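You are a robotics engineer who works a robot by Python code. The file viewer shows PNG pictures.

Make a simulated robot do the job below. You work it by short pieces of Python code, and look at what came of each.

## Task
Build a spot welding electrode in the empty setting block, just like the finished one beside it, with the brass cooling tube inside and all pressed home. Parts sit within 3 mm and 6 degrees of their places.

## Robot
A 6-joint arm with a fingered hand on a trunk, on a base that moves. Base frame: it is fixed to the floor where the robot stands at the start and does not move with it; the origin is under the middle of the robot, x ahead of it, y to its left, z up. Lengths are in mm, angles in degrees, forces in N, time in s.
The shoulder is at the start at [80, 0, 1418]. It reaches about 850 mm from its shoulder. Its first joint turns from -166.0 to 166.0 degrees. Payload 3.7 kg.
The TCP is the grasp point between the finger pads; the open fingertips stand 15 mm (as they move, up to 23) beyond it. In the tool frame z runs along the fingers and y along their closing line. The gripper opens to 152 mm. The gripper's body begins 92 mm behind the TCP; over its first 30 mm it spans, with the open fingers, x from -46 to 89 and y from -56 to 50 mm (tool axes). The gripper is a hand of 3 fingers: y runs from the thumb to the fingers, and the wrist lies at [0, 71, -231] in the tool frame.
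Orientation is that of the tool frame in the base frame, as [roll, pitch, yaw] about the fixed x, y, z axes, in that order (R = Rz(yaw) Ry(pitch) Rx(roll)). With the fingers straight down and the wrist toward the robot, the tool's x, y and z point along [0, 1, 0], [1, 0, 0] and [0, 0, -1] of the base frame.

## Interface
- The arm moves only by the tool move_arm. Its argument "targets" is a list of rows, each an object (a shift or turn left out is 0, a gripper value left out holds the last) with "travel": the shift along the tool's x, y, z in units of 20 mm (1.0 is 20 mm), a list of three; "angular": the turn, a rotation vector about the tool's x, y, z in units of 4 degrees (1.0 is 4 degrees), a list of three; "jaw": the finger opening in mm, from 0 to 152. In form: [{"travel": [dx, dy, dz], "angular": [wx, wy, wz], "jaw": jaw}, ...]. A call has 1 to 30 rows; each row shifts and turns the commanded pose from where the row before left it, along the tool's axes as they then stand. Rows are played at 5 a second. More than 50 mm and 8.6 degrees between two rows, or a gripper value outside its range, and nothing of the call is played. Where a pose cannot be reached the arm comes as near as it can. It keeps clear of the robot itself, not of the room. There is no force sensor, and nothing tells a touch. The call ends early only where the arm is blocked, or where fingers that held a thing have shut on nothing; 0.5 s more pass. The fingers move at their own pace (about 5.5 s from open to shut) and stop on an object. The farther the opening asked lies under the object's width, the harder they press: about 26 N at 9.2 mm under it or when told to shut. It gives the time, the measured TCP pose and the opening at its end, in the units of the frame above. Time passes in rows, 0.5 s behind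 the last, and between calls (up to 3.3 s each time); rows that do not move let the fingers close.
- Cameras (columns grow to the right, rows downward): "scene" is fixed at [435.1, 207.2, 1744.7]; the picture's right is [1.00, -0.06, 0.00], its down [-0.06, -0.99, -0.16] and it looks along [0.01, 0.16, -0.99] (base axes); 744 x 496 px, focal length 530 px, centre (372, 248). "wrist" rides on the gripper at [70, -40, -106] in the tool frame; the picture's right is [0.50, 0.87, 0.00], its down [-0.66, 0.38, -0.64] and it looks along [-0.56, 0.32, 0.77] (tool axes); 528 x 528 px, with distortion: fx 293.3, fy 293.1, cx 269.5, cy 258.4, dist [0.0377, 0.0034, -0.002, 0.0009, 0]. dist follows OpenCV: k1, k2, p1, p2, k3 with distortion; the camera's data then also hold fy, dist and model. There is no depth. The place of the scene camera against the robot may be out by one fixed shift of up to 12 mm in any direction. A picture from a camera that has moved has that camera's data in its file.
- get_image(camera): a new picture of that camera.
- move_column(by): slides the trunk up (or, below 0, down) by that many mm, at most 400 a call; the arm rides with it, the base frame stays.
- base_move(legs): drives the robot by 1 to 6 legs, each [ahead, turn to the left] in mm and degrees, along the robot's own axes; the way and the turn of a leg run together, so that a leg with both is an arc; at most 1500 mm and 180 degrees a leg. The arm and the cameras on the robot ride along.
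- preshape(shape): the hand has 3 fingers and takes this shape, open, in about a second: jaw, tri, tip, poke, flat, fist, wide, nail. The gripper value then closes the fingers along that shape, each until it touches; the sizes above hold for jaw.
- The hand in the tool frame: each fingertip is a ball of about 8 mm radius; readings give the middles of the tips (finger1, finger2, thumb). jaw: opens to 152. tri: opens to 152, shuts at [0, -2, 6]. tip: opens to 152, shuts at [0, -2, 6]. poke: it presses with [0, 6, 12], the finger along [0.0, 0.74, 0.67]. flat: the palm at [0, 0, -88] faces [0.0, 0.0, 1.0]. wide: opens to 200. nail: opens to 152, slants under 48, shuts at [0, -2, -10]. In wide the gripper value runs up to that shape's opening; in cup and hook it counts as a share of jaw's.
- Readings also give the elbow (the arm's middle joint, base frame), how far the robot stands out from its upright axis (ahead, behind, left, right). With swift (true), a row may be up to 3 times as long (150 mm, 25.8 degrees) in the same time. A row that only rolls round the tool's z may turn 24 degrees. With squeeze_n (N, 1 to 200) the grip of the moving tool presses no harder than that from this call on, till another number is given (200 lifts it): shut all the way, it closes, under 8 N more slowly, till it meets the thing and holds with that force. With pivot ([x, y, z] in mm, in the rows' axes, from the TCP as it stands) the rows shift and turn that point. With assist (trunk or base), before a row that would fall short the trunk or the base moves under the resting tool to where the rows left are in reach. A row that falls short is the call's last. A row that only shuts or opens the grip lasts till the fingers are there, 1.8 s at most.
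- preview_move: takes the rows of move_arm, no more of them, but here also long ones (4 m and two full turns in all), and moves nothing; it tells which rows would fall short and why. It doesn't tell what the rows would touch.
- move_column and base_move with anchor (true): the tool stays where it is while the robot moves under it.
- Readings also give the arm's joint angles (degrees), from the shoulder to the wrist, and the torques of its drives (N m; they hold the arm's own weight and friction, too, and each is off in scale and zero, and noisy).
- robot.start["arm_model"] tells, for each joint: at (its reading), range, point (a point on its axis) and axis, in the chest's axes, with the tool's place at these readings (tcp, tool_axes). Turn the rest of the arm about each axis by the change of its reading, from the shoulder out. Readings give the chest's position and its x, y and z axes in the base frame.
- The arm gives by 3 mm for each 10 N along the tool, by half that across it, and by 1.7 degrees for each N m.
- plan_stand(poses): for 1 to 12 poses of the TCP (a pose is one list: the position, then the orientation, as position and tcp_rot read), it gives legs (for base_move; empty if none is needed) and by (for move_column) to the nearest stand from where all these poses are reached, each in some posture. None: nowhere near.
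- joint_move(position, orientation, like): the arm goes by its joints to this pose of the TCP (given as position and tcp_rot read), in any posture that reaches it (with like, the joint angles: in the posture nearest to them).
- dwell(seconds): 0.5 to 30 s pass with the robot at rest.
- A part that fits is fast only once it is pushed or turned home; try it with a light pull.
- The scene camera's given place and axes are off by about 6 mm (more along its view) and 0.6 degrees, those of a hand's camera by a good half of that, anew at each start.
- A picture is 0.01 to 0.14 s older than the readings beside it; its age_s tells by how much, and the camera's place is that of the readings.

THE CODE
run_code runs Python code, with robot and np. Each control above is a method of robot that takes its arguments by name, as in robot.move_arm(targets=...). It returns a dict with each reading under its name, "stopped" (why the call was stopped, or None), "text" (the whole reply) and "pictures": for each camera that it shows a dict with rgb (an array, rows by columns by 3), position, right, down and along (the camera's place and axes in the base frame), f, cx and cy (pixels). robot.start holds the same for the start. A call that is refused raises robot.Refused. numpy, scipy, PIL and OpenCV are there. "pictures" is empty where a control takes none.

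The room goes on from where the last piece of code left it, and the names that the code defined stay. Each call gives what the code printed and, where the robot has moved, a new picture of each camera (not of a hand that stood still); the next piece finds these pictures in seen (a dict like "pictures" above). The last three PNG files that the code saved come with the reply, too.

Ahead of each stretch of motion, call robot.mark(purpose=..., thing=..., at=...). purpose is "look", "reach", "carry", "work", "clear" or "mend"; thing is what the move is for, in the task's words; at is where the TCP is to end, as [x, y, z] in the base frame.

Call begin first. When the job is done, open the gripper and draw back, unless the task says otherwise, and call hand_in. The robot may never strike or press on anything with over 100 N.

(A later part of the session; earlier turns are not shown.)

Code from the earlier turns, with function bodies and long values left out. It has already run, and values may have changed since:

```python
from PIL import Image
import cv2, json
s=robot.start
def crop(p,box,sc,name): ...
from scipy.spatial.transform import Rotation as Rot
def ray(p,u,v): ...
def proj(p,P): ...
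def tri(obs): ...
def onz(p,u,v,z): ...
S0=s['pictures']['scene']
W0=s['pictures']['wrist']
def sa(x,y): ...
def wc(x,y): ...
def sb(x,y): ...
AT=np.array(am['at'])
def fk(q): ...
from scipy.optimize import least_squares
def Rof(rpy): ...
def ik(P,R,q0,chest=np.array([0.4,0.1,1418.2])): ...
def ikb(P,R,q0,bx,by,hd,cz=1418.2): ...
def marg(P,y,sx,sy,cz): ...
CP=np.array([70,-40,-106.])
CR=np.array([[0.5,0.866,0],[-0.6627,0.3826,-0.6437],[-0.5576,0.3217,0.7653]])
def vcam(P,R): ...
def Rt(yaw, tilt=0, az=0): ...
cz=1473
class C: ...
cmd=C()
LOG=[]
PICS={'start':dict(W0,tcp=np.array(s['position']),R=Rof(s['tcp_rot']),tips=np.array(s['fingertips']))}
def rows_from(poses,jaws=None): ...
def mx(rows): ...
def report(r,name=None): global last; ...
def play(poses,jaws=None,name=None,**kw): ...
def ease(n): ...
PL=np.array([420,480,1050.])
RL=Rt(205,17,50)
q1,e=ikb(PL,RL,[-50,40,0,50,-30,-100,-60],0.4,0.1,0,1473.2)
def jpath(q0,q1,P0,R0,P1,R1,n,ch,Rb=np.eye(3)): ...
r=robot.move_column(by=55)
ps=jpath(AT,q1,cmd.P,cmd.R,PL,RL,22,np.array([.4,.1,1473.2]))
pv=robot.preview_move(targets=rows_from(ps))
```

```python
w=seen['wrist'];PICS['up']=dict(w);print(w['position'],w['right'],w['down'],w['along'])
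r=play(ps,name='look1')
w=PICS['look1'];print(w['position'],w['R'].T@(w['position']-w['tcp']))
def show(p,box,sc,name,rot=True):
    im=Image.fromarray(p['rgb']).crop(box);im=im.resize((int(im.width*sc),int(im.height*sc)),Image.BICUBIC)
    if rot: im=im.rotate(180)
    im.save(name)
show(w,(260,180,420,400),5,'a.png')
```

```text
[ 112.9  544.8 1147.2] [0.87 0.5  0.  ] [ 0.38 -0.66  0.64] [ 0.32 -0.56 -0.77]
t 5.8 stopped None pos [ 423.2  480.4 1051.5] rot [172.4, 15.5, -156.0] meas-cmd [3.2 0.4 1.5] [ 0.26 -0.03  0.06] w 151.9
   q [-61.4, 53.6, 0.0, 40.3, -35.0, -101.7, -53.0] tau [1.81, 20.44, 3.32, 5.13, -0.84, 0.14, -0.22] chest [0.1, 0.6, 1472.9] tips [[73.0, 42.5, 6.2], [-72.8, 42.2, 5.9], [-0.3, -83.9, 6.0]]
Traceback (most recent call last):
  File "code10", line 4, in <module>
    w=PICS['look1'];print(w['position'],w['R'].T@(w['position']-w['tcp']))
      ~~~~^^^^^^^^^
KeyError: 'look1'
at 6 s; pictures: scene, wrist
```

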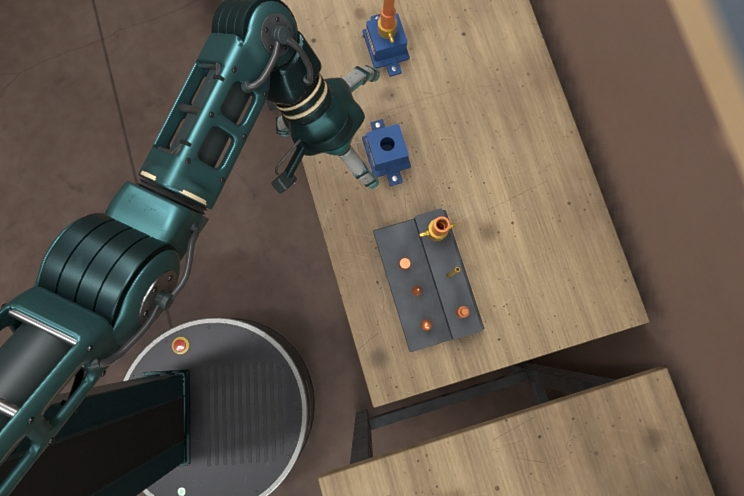

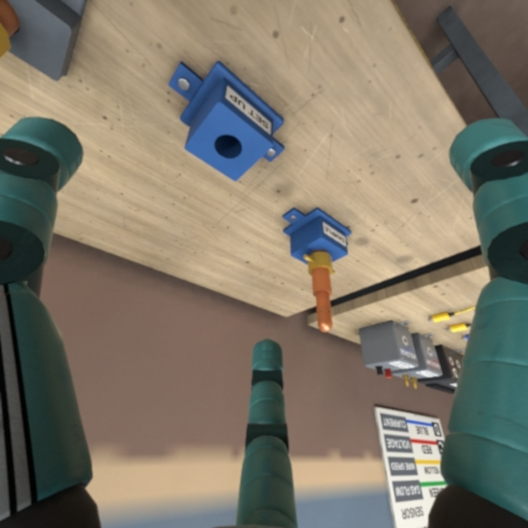

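```python
def snap(name,n=4,cam='wrist'):
    rs=[robot.get_image(camera=cam) for _ in range(n)]
    p=dict(rs[-1]['pictures'][cam])
    p['rgb']=np.clip(np.mean([x['pictures'][cam]['rgb'].astype(float) for x in rs],0)+.5,0,255).astype(np.uint8)
    p.update(tcp=np.array(last['position']),R=Rof(last['tcp_rot']),tips=np.array(last['fingertips']),cP=cmd.P.copy(),cR=cmd.R.copy())
    PICS[name]=p
    return p
def show(p,box,sc,name,rot=True):
    im=Image.fromarray(p['rgb']).crop(box);im=im.resize((int(im.width*sc),int(im.height*sc)),Image.BICUBIC)
    if rot: im=im.rotate(180)
    im.save(name)
g=robot.get_image(camera='wrist');print(g['text'])
w=snap('look1');print(w['position'],seen['wrist']['position'],w['R'].T@(w['position']-w['tcp']))
show(w,(275,200,365,340),8,'a.png',False)
show(w,(160,50,300,190),7,'b.png',False)
S1=snap('scene1',6,'scene')
show(S1,(400,200,470,260),14,'c.png',False)
```

```text
taken
[ 359.8  392.7 1125.4] [ 359.8  392.7 1125.4] [  70.44  -41.13 -102.56]
at 6 s; pictures: a.png, b.png, c.png
```

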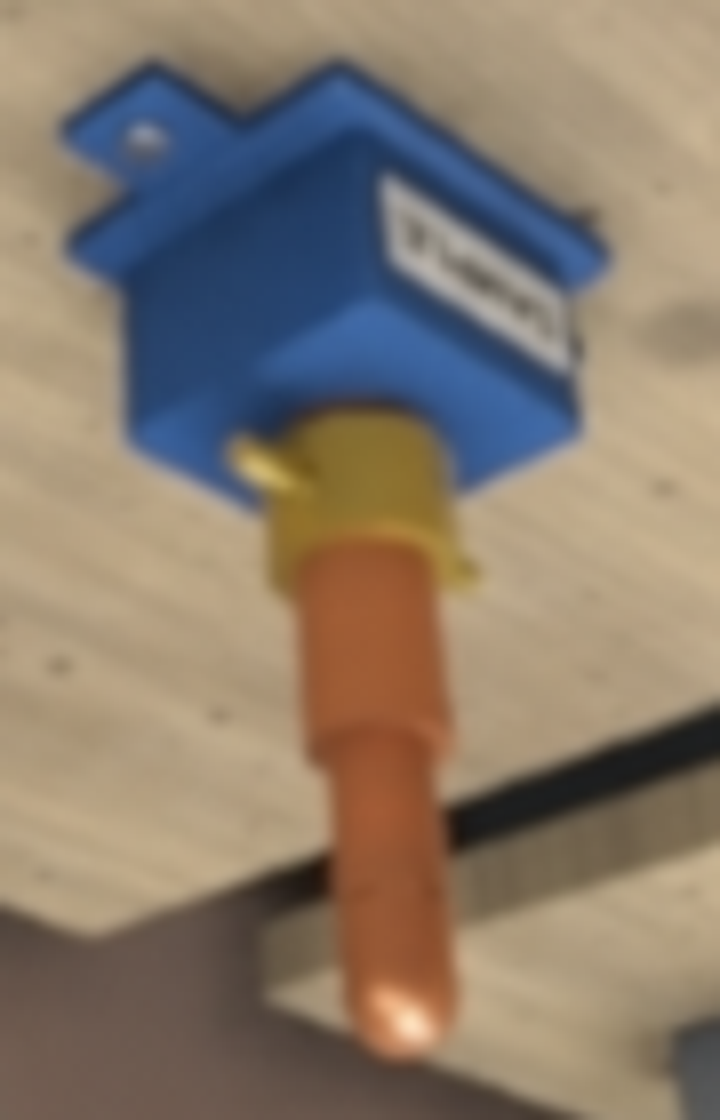

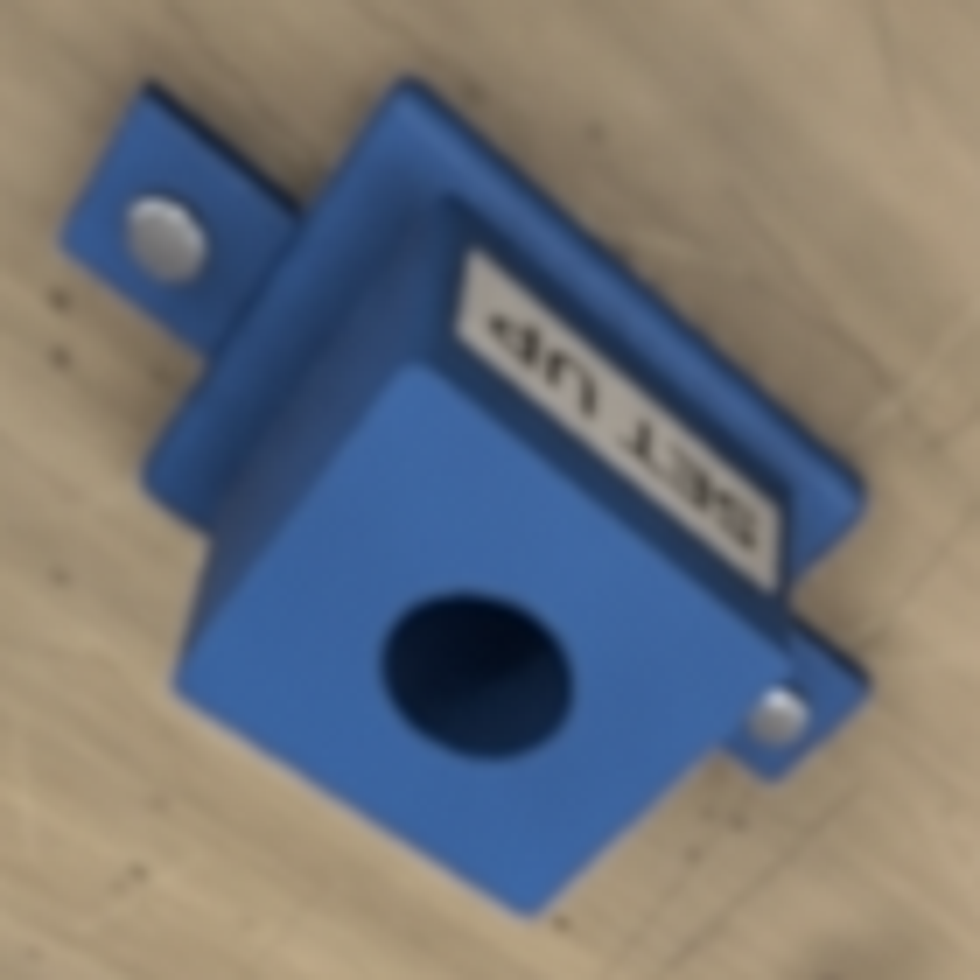

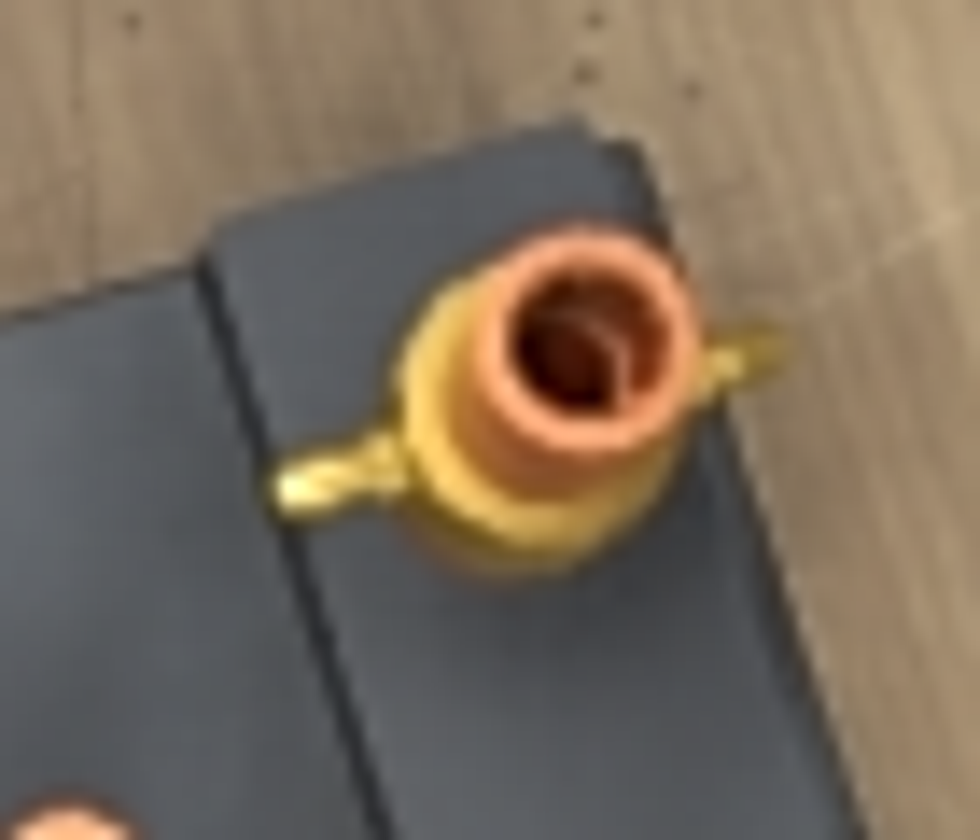

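```python
def camtcp(p):
    Rc=np.stack([p['right'],p['down'],p['along']],1)
    R=Rot.from_matrix(Rc@CR).as_matrix()
    return p['position']-R@CP,R
print(camtcp(w)[0],Rot.from_matrix(camtcp(w)[1]).as_euler('xyz',degrees=True))
robot.mark(purpose="reach",thing="electrode holder (base to the work place)",at=PL.tolist())
r=robot.base_move(legs=[[0,80],[204,0]],anchor=True);report(r);print(r['text'])
w=snap('look2');print(camtcp(w)[0],Rot.from_matrix(camtcp(w)[1]).as_euler('xyz',degrees=True))
```

```text
[ 423.83  479.78 1047.6 ] [ 172.44   15.3  -156.06]
t 21.7 stopped None pos [ 421.7  481.3 1049.4] rot [172.8, 15.3, -155.6] meas-cmd [ 1.7  1.3 -0.6] [-0.17 -0.    0.35] w 151.9
   q [45.1, 17.0, 0.0, 108.5, -38.3, -112.1, -93.7] tau [2.18, 10.65, 3.18, 5.79, -0.61, 0.51, -0.28] chest [35.5, 202.0, 1472.3] tips [[73.0, 42.5, 6.2], [-72.8, 42.2, 5.9], [-0.3, -83.9, 6.0]]
t: 21.7
position: [421.7, 481.3, 1049.4]
tcp_rot: [172.8, 15.3, -155.6]
gripper_width: 151.9
shape: jaw
fingertips: [[73.0, 42.5, 6.2], [-72.8, 42.2, 5.9], [-0.3, -83.9, 6.0]]
joint angles: [45.1, 17.0, 0.0, 108.5, -38.3, -112.1, -93.7]
joint torques: [2.18, 10.65, 3.18, 5.79, -0.61, 0.51, -0.28]
elbow: [159.5, 355.6, 1154.6]
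trunk travel left (down, up): [-832.0, 8.0]
robot x, y, heading: [34.3, 202.4, 80.6]
stands out: [428.0, 268.0, 304.0, 398.0]
chest position: [35.5, 202.0, 1472.3]
chest axes: [[0.1672, 0.9859, -0.0004], [-0.9859, 0.1672, 0.0001], [0.0002, 0.0004, 1.0]]
[ 422.78  480.74 1049.24] [ 172.76   15.32 -155.68]
at 22 s; pictures: scene, wrist
```

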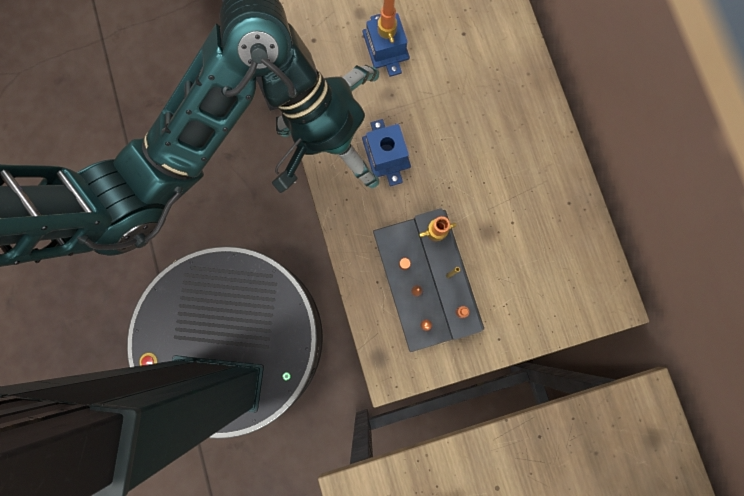

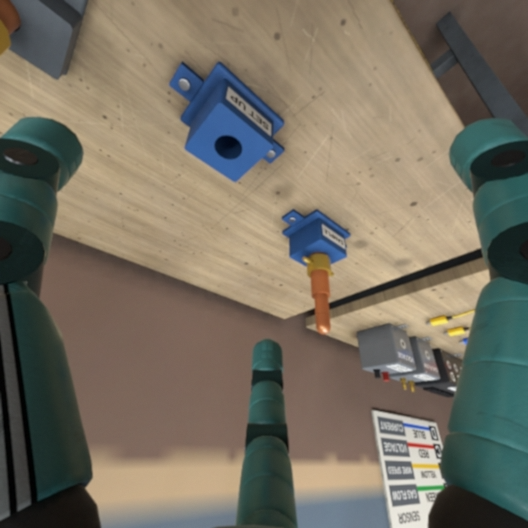

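```python
L1=PICS['look1']
def la(x,y): return (L1,275+x/8-.5,200+y/8-.5)
def lb(x,y): return (L1,160+x/7-.5,50+y/7-.5)
def sc_(x,y): return (S0,400+x/14-.5,200+y/14-.5)
for n,a,b in [('hole',sb(237,720),lb(477,675)),('c--',sb(177,823),lb(413,357)),('c+-',sb(342,780),lb(168,688)),('c++',sb(298,620),lb(530,922)),('c-+',sb(133,660),lb(803,668)),('bolt-',sb(272,891),lb(165,242)),('bolt+',sb(188,626),lb(778,720)),
  ('s bolt',sb(270,343),la(146,140)),('s c--',sb(177,262),la(375,297)),('s c+-',sb(338,215),la(124,440)),('s c-+',sb(132,108),la(585,430)),('s nip',sb(261,208),la(232,447))]:
    print(n,*tri([a,b]))
def zon(o_,xy):
    o,d=ray(*o_);t=((np.array(xy)-o[:2])@d[:2])/(d[:2]@d[:2]);return o+d*t
for n,c in [('collar bot',(358,455)),('collar top',(365,575)),('holder top',(381,758)),('shank shoulder',(392,912)),('cap top',(403,1055))]:
    print(n,zon(la(*c),[491,718]))
show(PICS['up'],(340,285,480,425),7,'a.png',False)
```

```text
hole [480.2  503.45 916.26] [7.1, 7.1]
c-- [456.85 467.64 925.83] [6.1, 6.1]
c+- [511.66 481.84 918.  ] [5.6, 5.6]
c++ [503.91 539.86 909.27] [6.8, 6.8]
c-+ [449.33 529.02 908.7 ] [7.7, 7.7]
bolt- [486.83 453.67 893.61] [5.3, 5.3]
bolt+ [469.35 551.46 879.37] [7.8, 7.8]
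s bolt [508.24 661.65 863.91] [8.9, 8.9]
s c-- [476.21 676.35 899.73] [7.9, 7.9]
s c+- [531.67 689.5  899.98] [7.7, 7.7]
s c-+ [465.71 739.39 892.94] [8.6, 8.6]
s nip [505.93 684.53 913.97] [9.5, 9.5]
collar bot [505.53 711.35 897.34]
collar top [505.99 711.12 921.73]
holder top [505.89 711.17 956.08]
shank shoulder [506.18 711.02 982.54]
cap top [ 506.34  710.94 1005.34]
at 22 s; pictures: a.png
```

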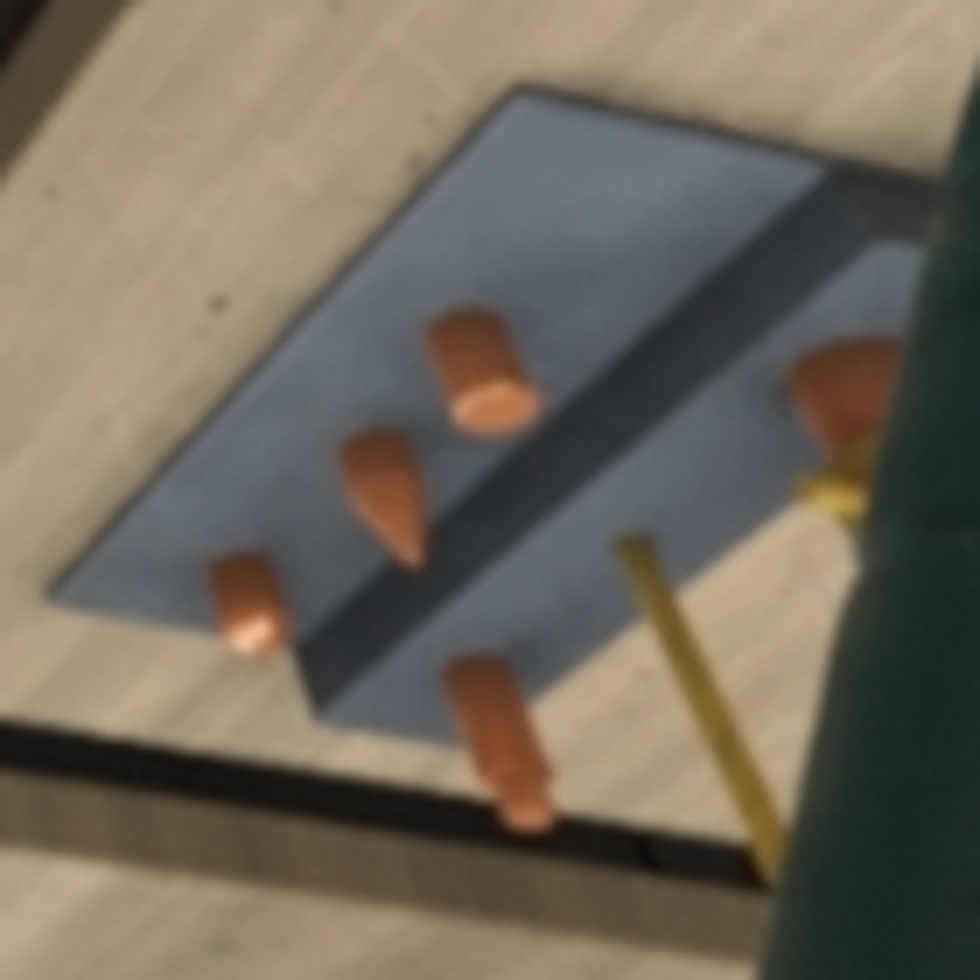

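```python
PICS['scene']=dict(S0)
OBS=[]
def ob(name,pic,u,v,sg=0.5): 
    global OBS
    OBS=[o for o in OBS if not(o[0]==name and o[1]==pic)];OBS.append((name,pic,u,v,sg))
def obc(pic,x0,y0,sc,d,sg=0.5):
    for n,(x,y) in d.items(): ob(n,pic,x0+x/sc-.5,y0+y/sc-.5,sg)
obc('scene',360,195,6,{'flat':(270,408),'point':(349,567),'shank':(627,698),'t1':(82,215),'t2':(303,940),'st':(558,865),'tubetop':(585,446),'htop':(490,177)})
obc('start',340,310,6,{'flat':(512,396),'point':(432,534),'shank':(533,762),'t1':(538,108),'t2':(80,532),'st':(330,647)})
obc('up',340,285,7,{'flat':(496,408),'point':(416,568),'shank':(527,818),'t1':(522,92),'t2':(48,598),'st':(318,716)})
obc('scene',340,0,5,{'hole':(237,720),'c--':(177,823),'c+-':(342,780),'c++':(298,620),'c-+':(133,660),'b-':(272,891),'b+':(188,626),'sb-':(270,343),'sc--':(177,262),'sc+-':(338,215),'sc-+':(132,108)})
obc('look1',160,50,7,{'hole':(477,675),'c--':(413,357),'c+-':(168,688),'c++':(530,922),'c-+':(803,668),'b-':(165,242),'b+':(778,720)})
obc('look1',275,200,8,{'sb-':(146,140),'sc--':(375,297),'sc+-':(124,440),'sc-+':(585,430)})
def rect(p,x0,x1,y0,y1,z,res):
    xs=np.arange(x0,x1,res);ys=np.arange(y1,y0,-res);X,Y=np.meshgrid(xs,ys)
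    P=np.stack([X.ravel(),Y.ravel(),np.full(X.size,z)],1)
    uv=proj(p,P).astype(np.float32);dep=(P-p['position'])@p['along'];uv[dep<10]=-10
    return cv2.remap(p['rgb'],uv[:,0].reshape(X.shape),uv[:,1].reshape(X.shape),cv2.INTER_CUBIC)
Image.fromarray(np.hstack([rect(PICS[k],300,800,80,880,853,1) for k in('scene','look1','up')])).save('a.png')
S2=snap('scene2',6,'scene')
show(S2,(260,50,400,200),6,'b.png',False)
show(S0,(70,50,210,220),6,'c.png',False)
```

```text
at 22 s; pictures: a.png, b.png, c.png
```

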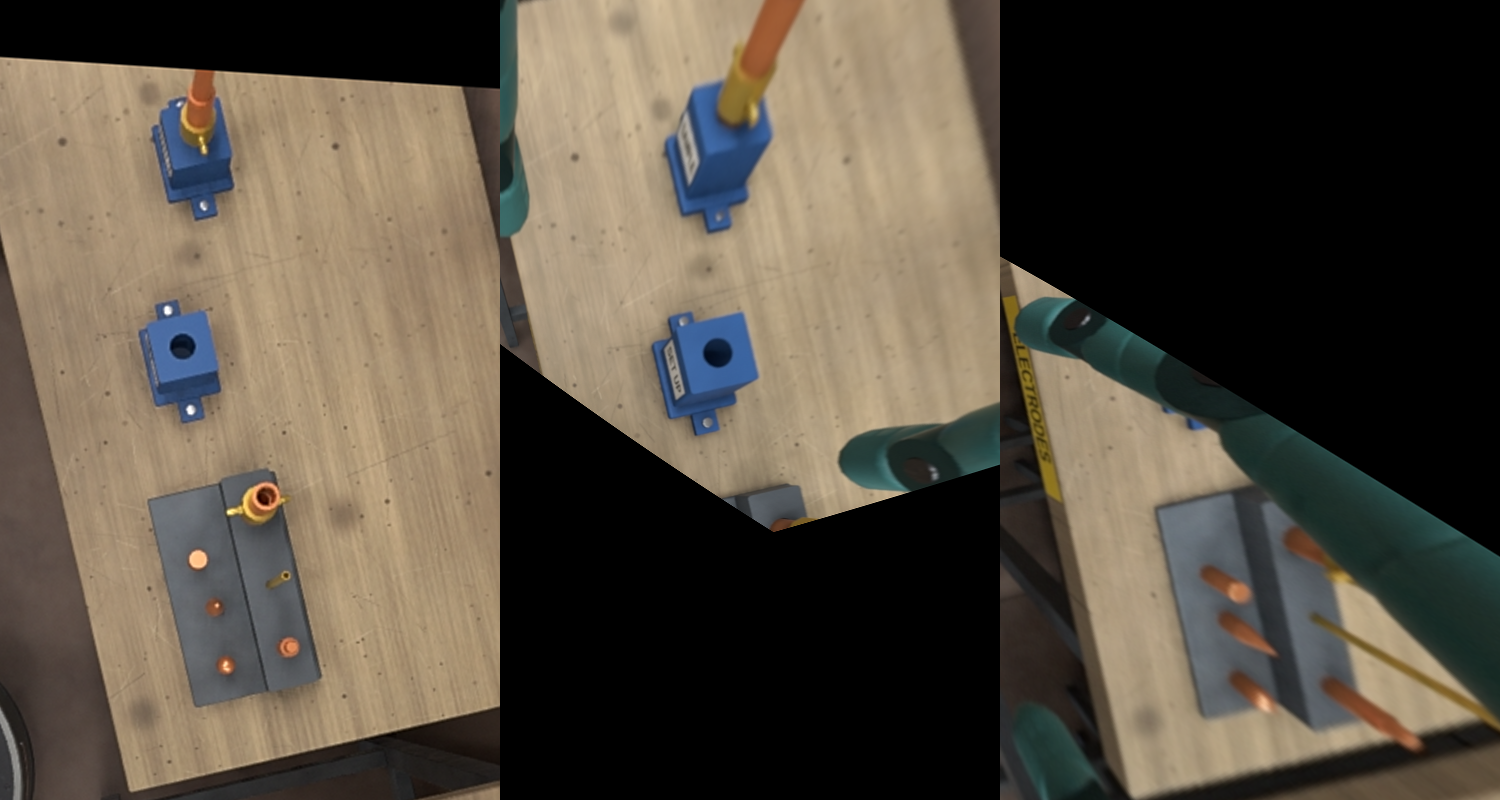

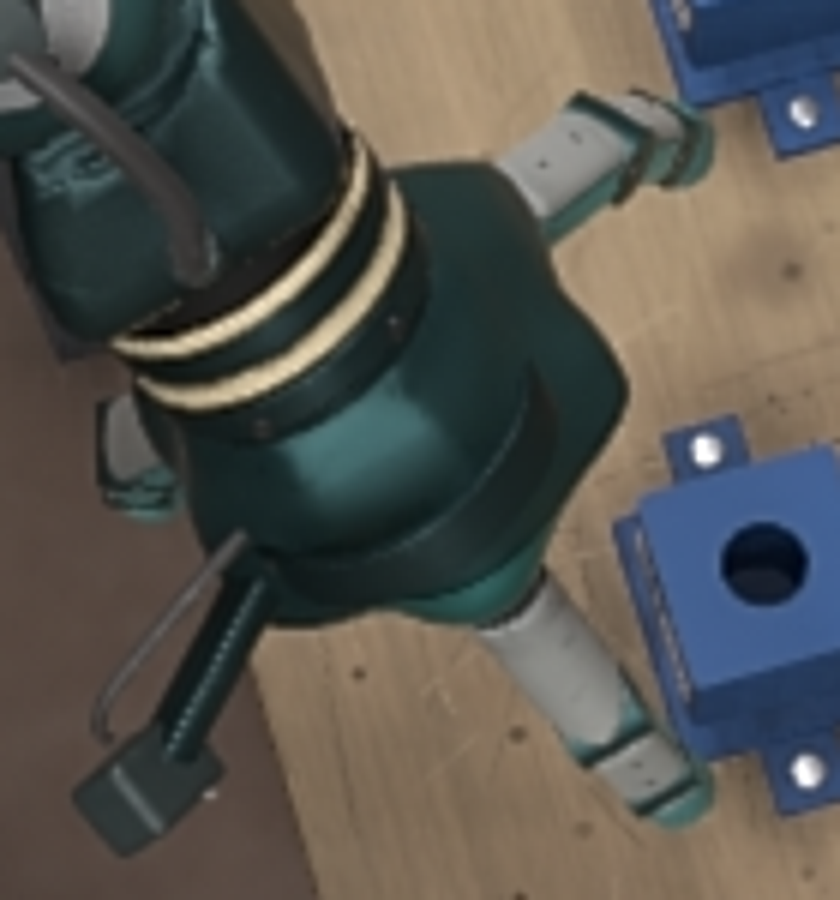

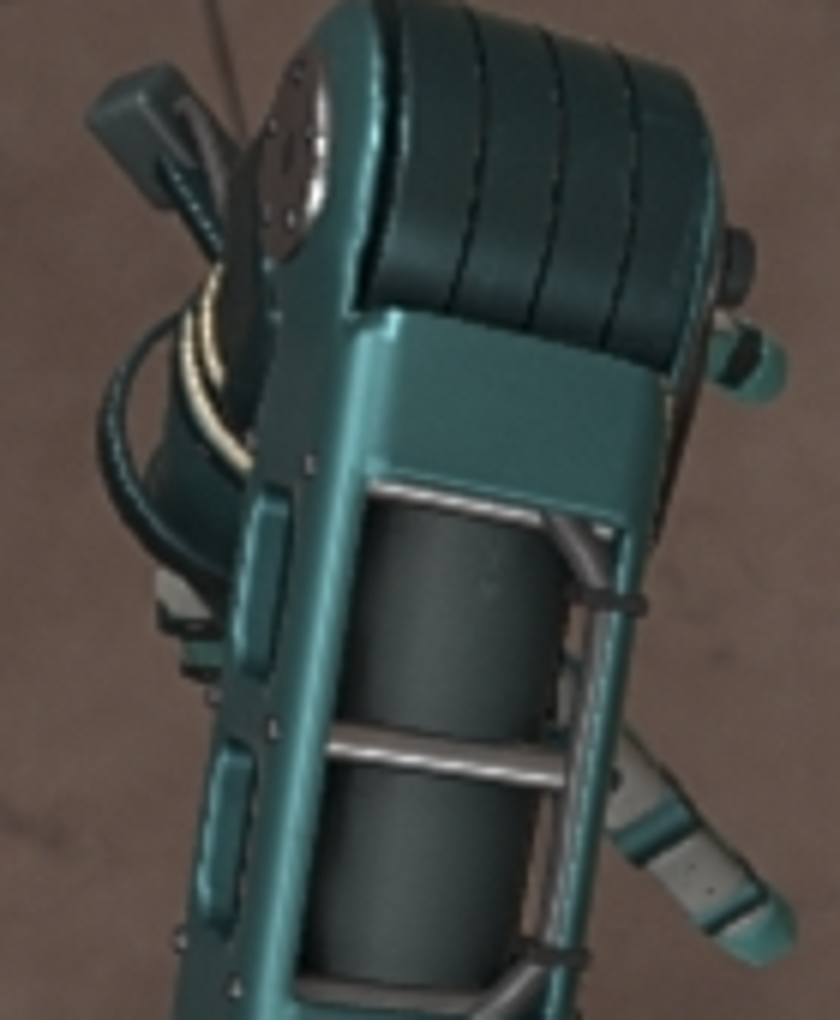

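```python
PICS['scene']['rgb']=S1['rgb']
CAL=dict(sc=np.zeros(6),wm=np.zeros(6),zt=853.,pp={})
def camof(name,cal=None):
    cal=cal or CAL;p=PICS[name];d=dict(p)
    Rc=Rot.from_matrix(np.stack([p['right'],p['down'],p['along']],1)).as_matrix()
    if 'dist' not in p:
        pos=p['position']+cal['sc'][:3];Rc=Rot.from_rotvec(np.radians(cal['sc'][3:])).as_matrix()@Rc
    else:
        if 'T' not in p: p['T']=camtcp(p)
        P,R=p['T'];e=cal['pp'].get(name,np.zeros(6));Rm=R.T@Rc
        R2=Rot.from_rotvec(np.radians(e[3:])).as_matrix()@R;P2=P+e[:3]
        pos=P2+R2@(CP+cal['wm'][:3]);Rc=R2@Rot.from_rotvec(np.radians(cal['wm'][3:])).as_matrix()@Rm
        d['P']=P2;d['Rtool']=R2
    d.update(position=pos,right=Rc[:,0],down=Rc[:,1],along=Rc[:,2]);return d
def woodmask(im):
    h=cv2.cvtColor(cv2.GaussianBlur(im,(0,0),1.0),cv2.COLOR_RGB2HSV).astype(int)
    return (h[...,0]>=13)&(h[...,0]<=23)&(h[...,1]>35)&(h[...,1]<115)&(h[...,2]>70)
def hp(im):
    g=np.log(im.astype(np.float32).mean(2)+5);return cv2.GaussianBlur(g,(0,0),1.2)-cv2.GaussianBlur(g,(0,0),5)
BX=(290,850,90,830)
ims=rect(PICS['scene'],*BX,853,1);ms=cv2.erode(woodmask(ims).astype(np.uint8),np.ones((37,37)))
FE=cv2.goodFeaturesToTrack(hp(ims),130,0.01,18,mask=ms,blockSize=7)[:,0]
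FUV=proj(PICS['scene'],np.c_[BX[0]+FE[:,0],BX[3]-FE[:,1],np.full(len(FE),853)])
print(len(FE))
def match(name,sr=25,th=0.7,hw=14):
    global OBS
    OBS=[o for o in OBS if not(o[0][:2]=='f_' and o[1]==name)]
    cs,cw=camof('scene'),camof(name);z=CAL['zt'];out=[]
    A=hp(rect(cs,*BX,z,1));Bi=rect(cw,*BX,z,1);B=hp(Bi);M=woodmask(Bi)
    for i,uv in enumerate(FUV):
        X=onz(cs,*uv,z);x,y=X[0]-BX[0],BX[3]-X[1]
        T=cv2.getRectSubPix(A,(2*hw+1,2*hw+1),(x,y));Sx=cv2.getRectSubPix(B,(2*(hw+sr)+1,)*2,(x,y))
        c=cv2.matchTemplate(Sx,T,cv2.TM_CCOEFF_NORMED);j,k=np.unravel_index(c.argmax(),c.shape)
        if c.max()<th or min(j,k)==0 or max(j,k)==2*sr: continue
        dx=k-sr+.5*(c[j,k-1]-c[j,k+1])/(c[j,k-1]-2*c[j,k]+c[j,k+1]);dy=j-sr+.5*(c[j-1,k]-c[j+1,k])/(c[j-1,k]-2*c[j,k]+c[j+1,k])
        xi,yi=int(x+dx),int(y+dy);m=M[max(yi-hw-3,0):yi+hw+4,max(xi-hw-3,0):xi+hw+4]
        if m.size==0 or m.mean()<0.97: continue
        out.append((i,dx,dy,*proj(cw,[X[0]+dx,X[1]-dy,z])[0]))
    if not out: print(name,'no matches');return
    out=np.array(out);med=np.median(out[:,1:3],0);ok=np.linalg.norm(out[:,1:3]-med,axis=1)<7
    for i,dx,dy,u,v in out[ok]:
        ob(f'f_{int(i)}',name,u,v,0.5);ob(f'f_{int(i)}','scene',*FUV[int(i)],0.2)
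    print(name,'matches',ok.sum(),'shift',med)
HOBS=[] # (tool point, wrist picture name, scene uv)
def pr1(c,X): return proj(c,X)
def ba(verbose=True):
    names=sorted({o[1] for o in OBS if o[1]!='scene'}|{h[1] for h in HOBS})
    cnt={}
    for o in OBS: cnt[o[0]]=cnt.get(o[0],0)+1
    pn=[n for n in cnt if cnt[n]>1 and n[:2]!='f_']
    cams={k:camof(k) for k in names+['scene']}
    X0=np.array([tri([(cams[o[1]],o[2],o[3]) for o in OBS if o[0]==n])[0] for n in pn])
    by={k:[o for o in OBS if o[1]==k and o[0] in pn] for k in cams}
    bf={k:[o for o in OBS if o[1]==k and o[0][:2]=='f_'] for k in names}
    def un(x): return dict(sc=x[:6],wm=x[6:12],zt=x[12],pp={k:x[13+6*i:19+6*i] for i,k in enumerate(names)}),x[13+6*len(names):].reshape(-1,3)
    def f(x):
        cal,X=un(x);r=[cal['sc']/[9,9,11,.6,.6,.6],cal['wm']/[2.5,2.5,2.5,.3,.3,.3]]
        cs=camof('scene',cal)
        D=np.outer((FUV[:,0]-cs['cx'])/cs['f'],cs['right'])+np.outer((FUV[:,1]-cs['cy'])/cs['f'],cs['down'])+cs['along']
        F=cs['position']+D*((cal['zt']-cs['position'][2])/D[:,2])[:,None]
        cc={}
        for k in cams:
            c=cc[k]=camof(k,cal)
            if k!='scene':
                r.append(cal['pp'][k]/[1,1,1,.12,.12,.12])
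                if 'tcp' in c: r.append((c['P']-c['tcp'])/1.2)
                if bf[k]: r.append(((proj(c,F[[int(o[0][2:]) for o in bf[k]]])-[o[2:4] for o in bf[k]])/0.6).ravel())
            if by[k]: r.append(((proj(c,X[[pn.index(o[0]) for o in by[k]]])-[o[2:4] for o in by[k]])/np.array([o[4] for o in by[k]])[:,None]).ravel())
        for tp,k,uv,sg in HOBS: r.append((proj(cs,cc[k]['P']+cc[k]['Rtool']@tp)[0]-uv)/sg)
        r+=[g(cal,dict(zip(pn,X))) for g in EXTRA]
        return np.concatenate(r)
    x0=np.r_[CAL['sc'],CAL['wm'],CAL['zt'],np.concatenate([CAL['pp'].get(k,np.zeros(6)) for k in names]),X0.ravel()]
    r=least_squares(f,x0,loss='soft_l1',f_scale=2,x_scale='jac')
    cal,X=un(r.x);CAL.update(cal);sd=np.sqrt(np.diag(np.linalg.pinv(r.jac.T@r.jac)))
    global PTS
    PTS=dict(zip(pn,X))
    print('rms',np.sqrt(np.mean(r.fun**2)).round(2),'sc',cal['sc'],'wm',cal['wm'],'+-',sd[6:12],'zt',round(cal['zt'],1),'+-',sd[12].round(1))
    if verbose:
        for k in names: print('  ',k,cal['pp'][k])
        for n,x,e in zip(pn,X,sd[13+6*len(names):].reshape(-1,3)): print('  ',n,x,e)
EXTRA=[]
for k in('look1','look2','up','start'): match(k)
HOBS=[(np.array([-0.3,-83.9,6.]),'look2',np.array([260+677/6-.5,50+795/6-.5]),1.0),(np.array([-72.8,42.2,5.9]),'start',np.array([70+757/6-.5,50+930/6-.5]),1.0),(np.array([73,42.5,6.2]),'start',np.array([70+752/6-.5,50+368/6-.5]),1.0)]
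ba(False)
for k in('look1','look2','up','start'): match(k,6,0.6)
ba()
```

```text
115
look1 matches 47 shift [11.89 12.49]
look2 matches 47 shift [14.42 10.13]
up matches 15 shift [4.28 6.23]
start matches 13 shift [1.14 4.33]
rms 0.37 sc [ 3.61 -7.15 16.29 -0.32 -0.61  0.02] wm [-0.48  2.07  2.25 -0.22 -0.08 -0.17] +- [0.95 1.01 2.27 0.13 0.1  0.21] zt 847.1 +- 2.9
look1 matches 49 shift [-0.03  0.03]
look2 matches 49 shift [0.03 0.02]
up matches 15 shift [-0.03  0.14]
start matches 13 shift [ 0.12 -0.02]
rms 0.36 sc [ 4.01 -6.22 17.46 -0.41 -0.59  0.01] wm [-0.5   2.07  2.45 -0.2  -0.07 -0.16] +- [0.95 1.   2.31 0.13 0.1  0.2 ] zt 846.6 +- 2.9
   look1 [-0.8   0.3   2.03  0.13  0.   -0.13]
   look2 [-0.11 -0.05 -0.35 -0.09  0.03  0.07]
   start [-0.26  0.31  0.83  0.01 -0.03  0.04]
   up [-0.06  0.08 -0.48 -0.02  0.03  0.03]
   flat [510.13 308.28 873.93] [1.78 1.72 2.97]
   point [528.07 261.78 884.36] [1.93 1.95 2.95]
   shank [596.2  219.76 910.34] [2.36 2.28 2.94]
   t1 [461.63 371.28 849.76] [1.51 1.4  3.04]
   t2 [510.84 160.31 848.83] [2.15 2.54 3.1 ]
   st [581.8  178.36 871.78] [2.46 2.57 3.09]
   hole [493.91 512.59 891.63] [1.6  1.48 3.42]
   c-- [470.84 476.66 893.67] [1.49 1.34 3.53]
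   c+- [527.85 489.87 893.78] [1.77 1.4  3.24]
   c++ [517.03 549.2  890.33] [1.71 1.63 3.34]
   c-+ [459.68 538.4  887.27] [1.39 1.66 3.63]
   b- [503.89 461.41 858.  ] [1.73 1.33 3.61]
   b+ [480.74 561.7  857.3 ] [1.54 1.79 3.75]
   sb- [518.28 669.88 852.85] [1.76 2.24 3.56]
   sc-- [483.52 681.12 894.59] [1.53 2.15 3.3 ]
   sc+- [541.4  697.21 892.24] [1.87 2.26 3.27]
   sc-+ [472.23 742.3  890.81] [1.56 2.41 3.31]
at 22 s; pictures: none, as the robot has not moved
```

```python
cs=camof('scene')
def SA(x,y): return (camof('scene'),360+x/6-.5,195+y/6-.5)
def SC(x,y): return (camof('scene'),400+x/14-.5,200+y/14-.5)
tb=tri([SA(528,485),(camof('up'),340+631/7-.5,285+543/7-.5)]);print('tube base',tb,'top',zon(SA(585,446),tb[0][:2]))
print('tube top',tri([SA(585,446),(camof('up'),340+780/7-.5,285+880/7-.5)]))
for z in (940,950,960): print(onz(*SC(588,338),z))
a,b=onz(*SC(275,493),905),onz(*SC(788,345),905);print(a,b,(a+b)/2,np.degrees(np.arctan2(*(b-a)[1::-1])),np.linalg.norm(b-a))
print('nip',tri([SC(275,493),(camof('up'),340+802/7-.5,285+492/7-.5)]))
from scipy.spatial.transform import Slerp
from scipy.ndimage import gaussian_filter1d
def path(way,R1=None,v=30,w=7,n=None,rs=(0,1),blend=20):
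    # smooth path through the corners in way, easing in and out; the turn is spread over the share rs of the way
    W=np.array([cmd.P]+[np.array(x,float) for x in way]);R1=cmd.R if R1 is None else R1
    pts=[W[0]]
    for i in range(1,len(W)-1):
        a,b=W[i-1]-W[i],W[i+1]-W[i];la_,lb_=np.linalg.norm(a),np.linalg.norm(b)
        A=W[i]+a/la_*min(blend,la_*(1 if i==1 else .5));B=W[i]+b/lb_*min(blend,lb_*(1 if i==len(W)-2 else .5))
        pts+=[(1-t)**2*A+2*t*(1-t)*W[i]+t*t*B for t in np.linspace(0,1,15)]
    pts=np.array(pts+[W[-1]]);sl=np.r_[0,np.cumsum(np.linalg.norm(np.diff(pts,axis=0),axis=1)+1e-9)]
    ang=np.degrees(Rot.from_matrix(cmd.R.T@R1).magnitude())
    n=n or int(np.ceil(max(sl[-1]/v,ang/w/(rs[1]-rs[0]),1.5)/0.75))
    sp=Slerp([0,1],Rot.from_matrix([cmd.R,R1]))
    return [(np.array([np.interp(t*sl[-1],sl,pts[:,k]) for k in range(3)]),sp(np.clip((t-rs[0])/(rs[1]-rs[0]),0,1)).as_matrix()) for t in ease(n)]
c2=camof('look2');print(c2['P'],Rot.from_matrix(c2['Rtool']).as_euler('xyz',degrees=True))
cmd.P=c2['P'].copy();cmd.R=Rot.from_euler('z',0.35,degrees=True).as_matrix()@RL
print(Rot.from_matrix(cmd.R).as_euler('xyz',degrees=True))
H=onz(*SC(588,338),950)
ps=path([[H[0]-15,H[1]+15,1025],[H[0],H[1],995]],Rt(186),v=22)
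print(len(ps),robot.preview_move(targets=rows_from(ps,55))['text'])
```

```text
tube base (array([581.65, 283.  , 872.66]), [0.5, 0.5]) top [581.66 282.98 965.82]
tube top (array([583.34, 282.82, 949.53]), [2.2, 2.2])
[568.06 358.81 940.  ]
[566.49 356.89 950.  ]
[564.92 354.97 960.  ]
[535.28 349.29 905.  ] [597.04 363.25 905.  ] [566.16 356.27 905.  ] 12.734782698184544 63.313715281230934
nip (array([534.8 , 348.53, 908.08]), [0.3, 0.3])
[ 422.67  480.69 1048.89] [ 172.83   15.26 -155.59]
[ 172.64   15.37 -155.64]
13 every row is in reach
fingertips at the last pose, as now bent (base frame): [[488.0, 390.0, 991.0], [634.0, 406.0, 991.0], [574.0, 273.0, 991.0]]
at 22 s; pictures: scene, wrist
```

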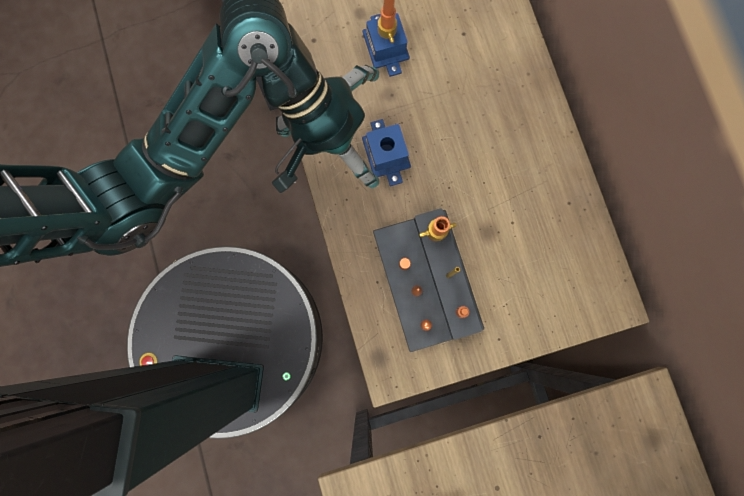

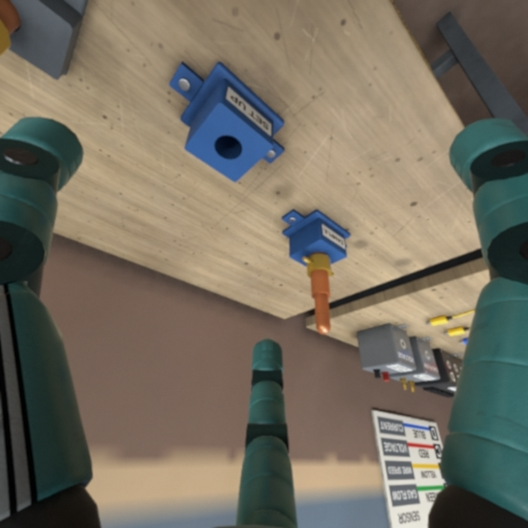

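```python
robot.mark(purpose="reach",thing="electrode holder",at=[566.4,356.7,940])
ps=path([[H[0]-15,H[1]+15,1028],[H[0],H[1],998]],Rt(186),v=22)
r=play(ps,60)
w=snap('h1');print(camtcp(w)[0]-cmd.P)
match('h1',10,0.6);ba(False)
show(w,(170,60,370,260),5,'a.png',False)
```

```text
t 24.6 stopped None pos [564.9 356.4 999.2] rot [180.0, 0.0, -174.2] meas-cmd [-1.59 -0.49  1.2 ] [-0.   0.  -0.2] w 60.4
   q [64.4, 45.5, 0.0, 46.1, -39.7, -97.7, -83.2] tau [1.87, 18.44, 3.29, 5.7, -0.89, -0.16, -0.33] chest [35.6, 200.8, 1472.1] tips [[33.2, 19.1, 6.1], [-33.7, 18.7, 6.0], [-0.1, -38.9, 6.2]]
[ 0.52 -0.92  1.13]
h1 matches 42 shift [ 3.98 -2.02]
rms 0.38 sc [ 3.43 -5.43 17.12 -0.43 -0.71  0.17] wm [-0.54  1.7   4.3  -0.21 -0.06 -0.37] +- [0.94 0.88 2.37 0.11 0.09 0.18] zt 844.5 +- 2.6
at 25 s; pictures: scene, wrist, a.png
```

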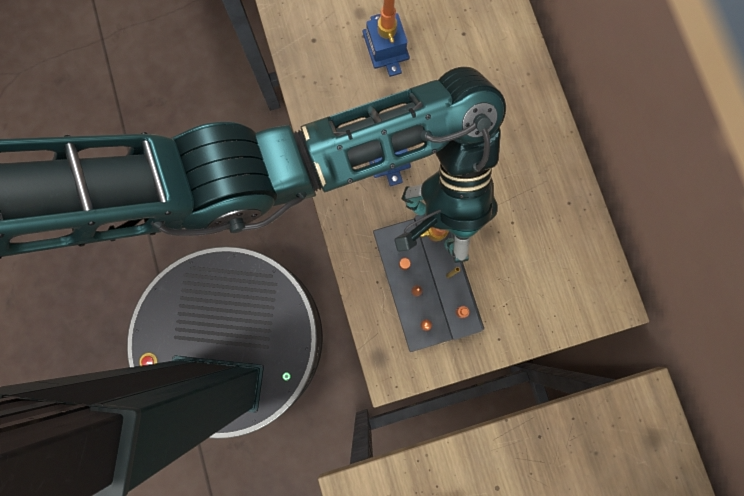

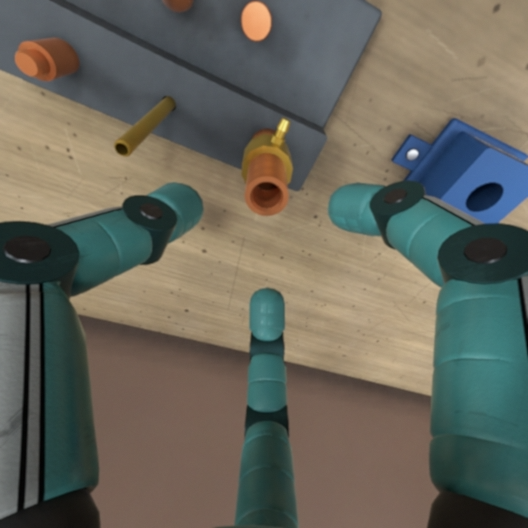

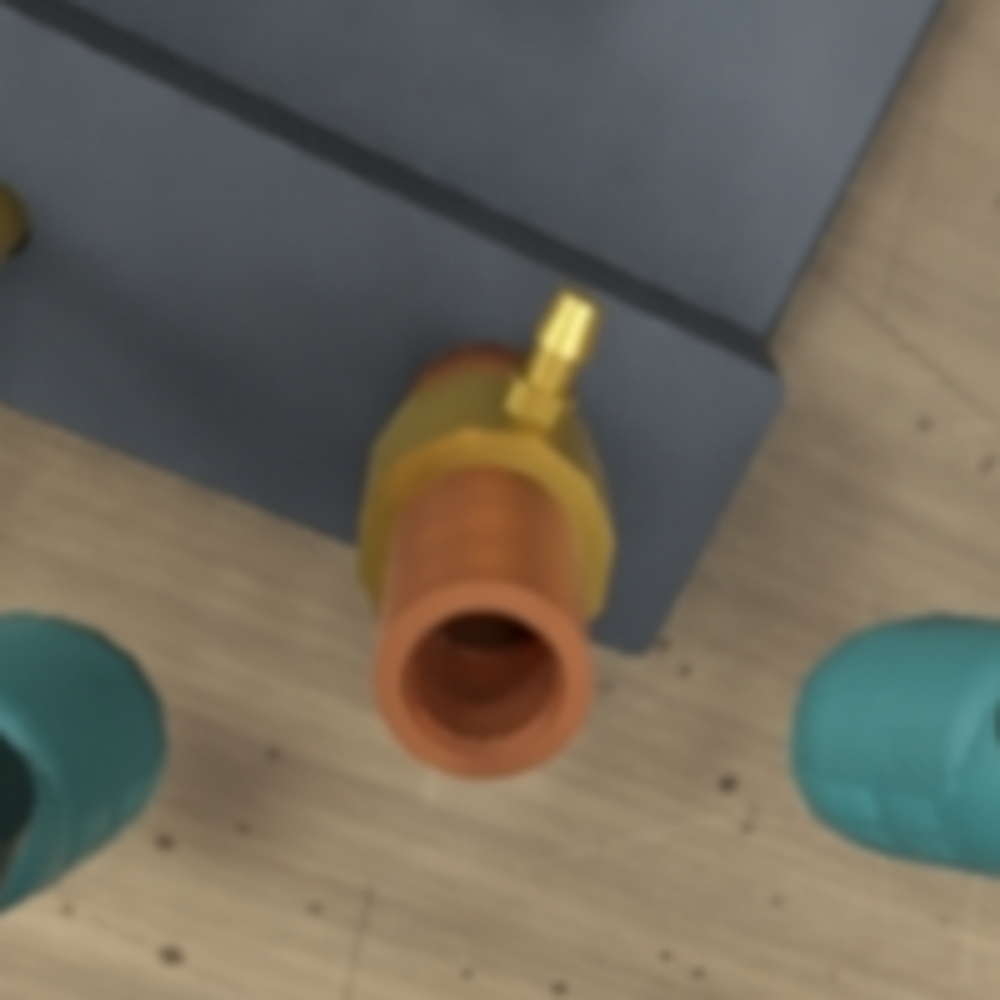

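```python
def over(p,box,sc,name,curves=(),pts=(),ret=False):
    im=np.array(Image.fromarray(p['rgb']).crop(box).resize((int((box[2]-box[0])*sc),int((box[3]-box[1])*sc)),Image.BICUBIC))
    T=lambda uv:(np.array(uv)+.5-box[:2])*sc-.5
    for c in curves:
        for x,y in T(c): cv2.circle(im,(int(round(x)),int(round(y))),1,(255,255,255),-1)
    for c in pts:
        x,y=T(c);cv2.drawMarker(im,(int(round(x)),int(round(y))),(255,0,255),cv2.MARKER_CROSS,12,1)
    if ret: return im
    Image.fromarray(im).save(name)
def circ(Cn,r,ax=(0,0,1),n=48):
    ax=np.array(ax,float);ax/=np.linalg.norm(ax);a=np.cross(ax,[1,0.1,0.05]);a/=np.linalg.norm(a);b=np.cross(ax,a);t=np.linspace(0,2*np.pi,n,endpoint=False)
    return np.array(Cn)+r*(np.outer(np.cos(t),a)+np.outer(np.sin(t),b))
def tipcurves(c,r=8):
    out=[]
    for t in c['tips']:
        X=c['P']+c['Rtool']@t;out.append(proj(c,circ(X,r,X-c['position'])))
    return out
c=camof('h1')
over(c,(130,160,400,350),4,'a.png',tipcurves(c))
show(w,(0,0,290,170),5,'b.png',False)
show(w,(360,0,528,240),5,'c.png',False)
```

```text
at 25 s; pictures: a.png, b.png, c.png
```

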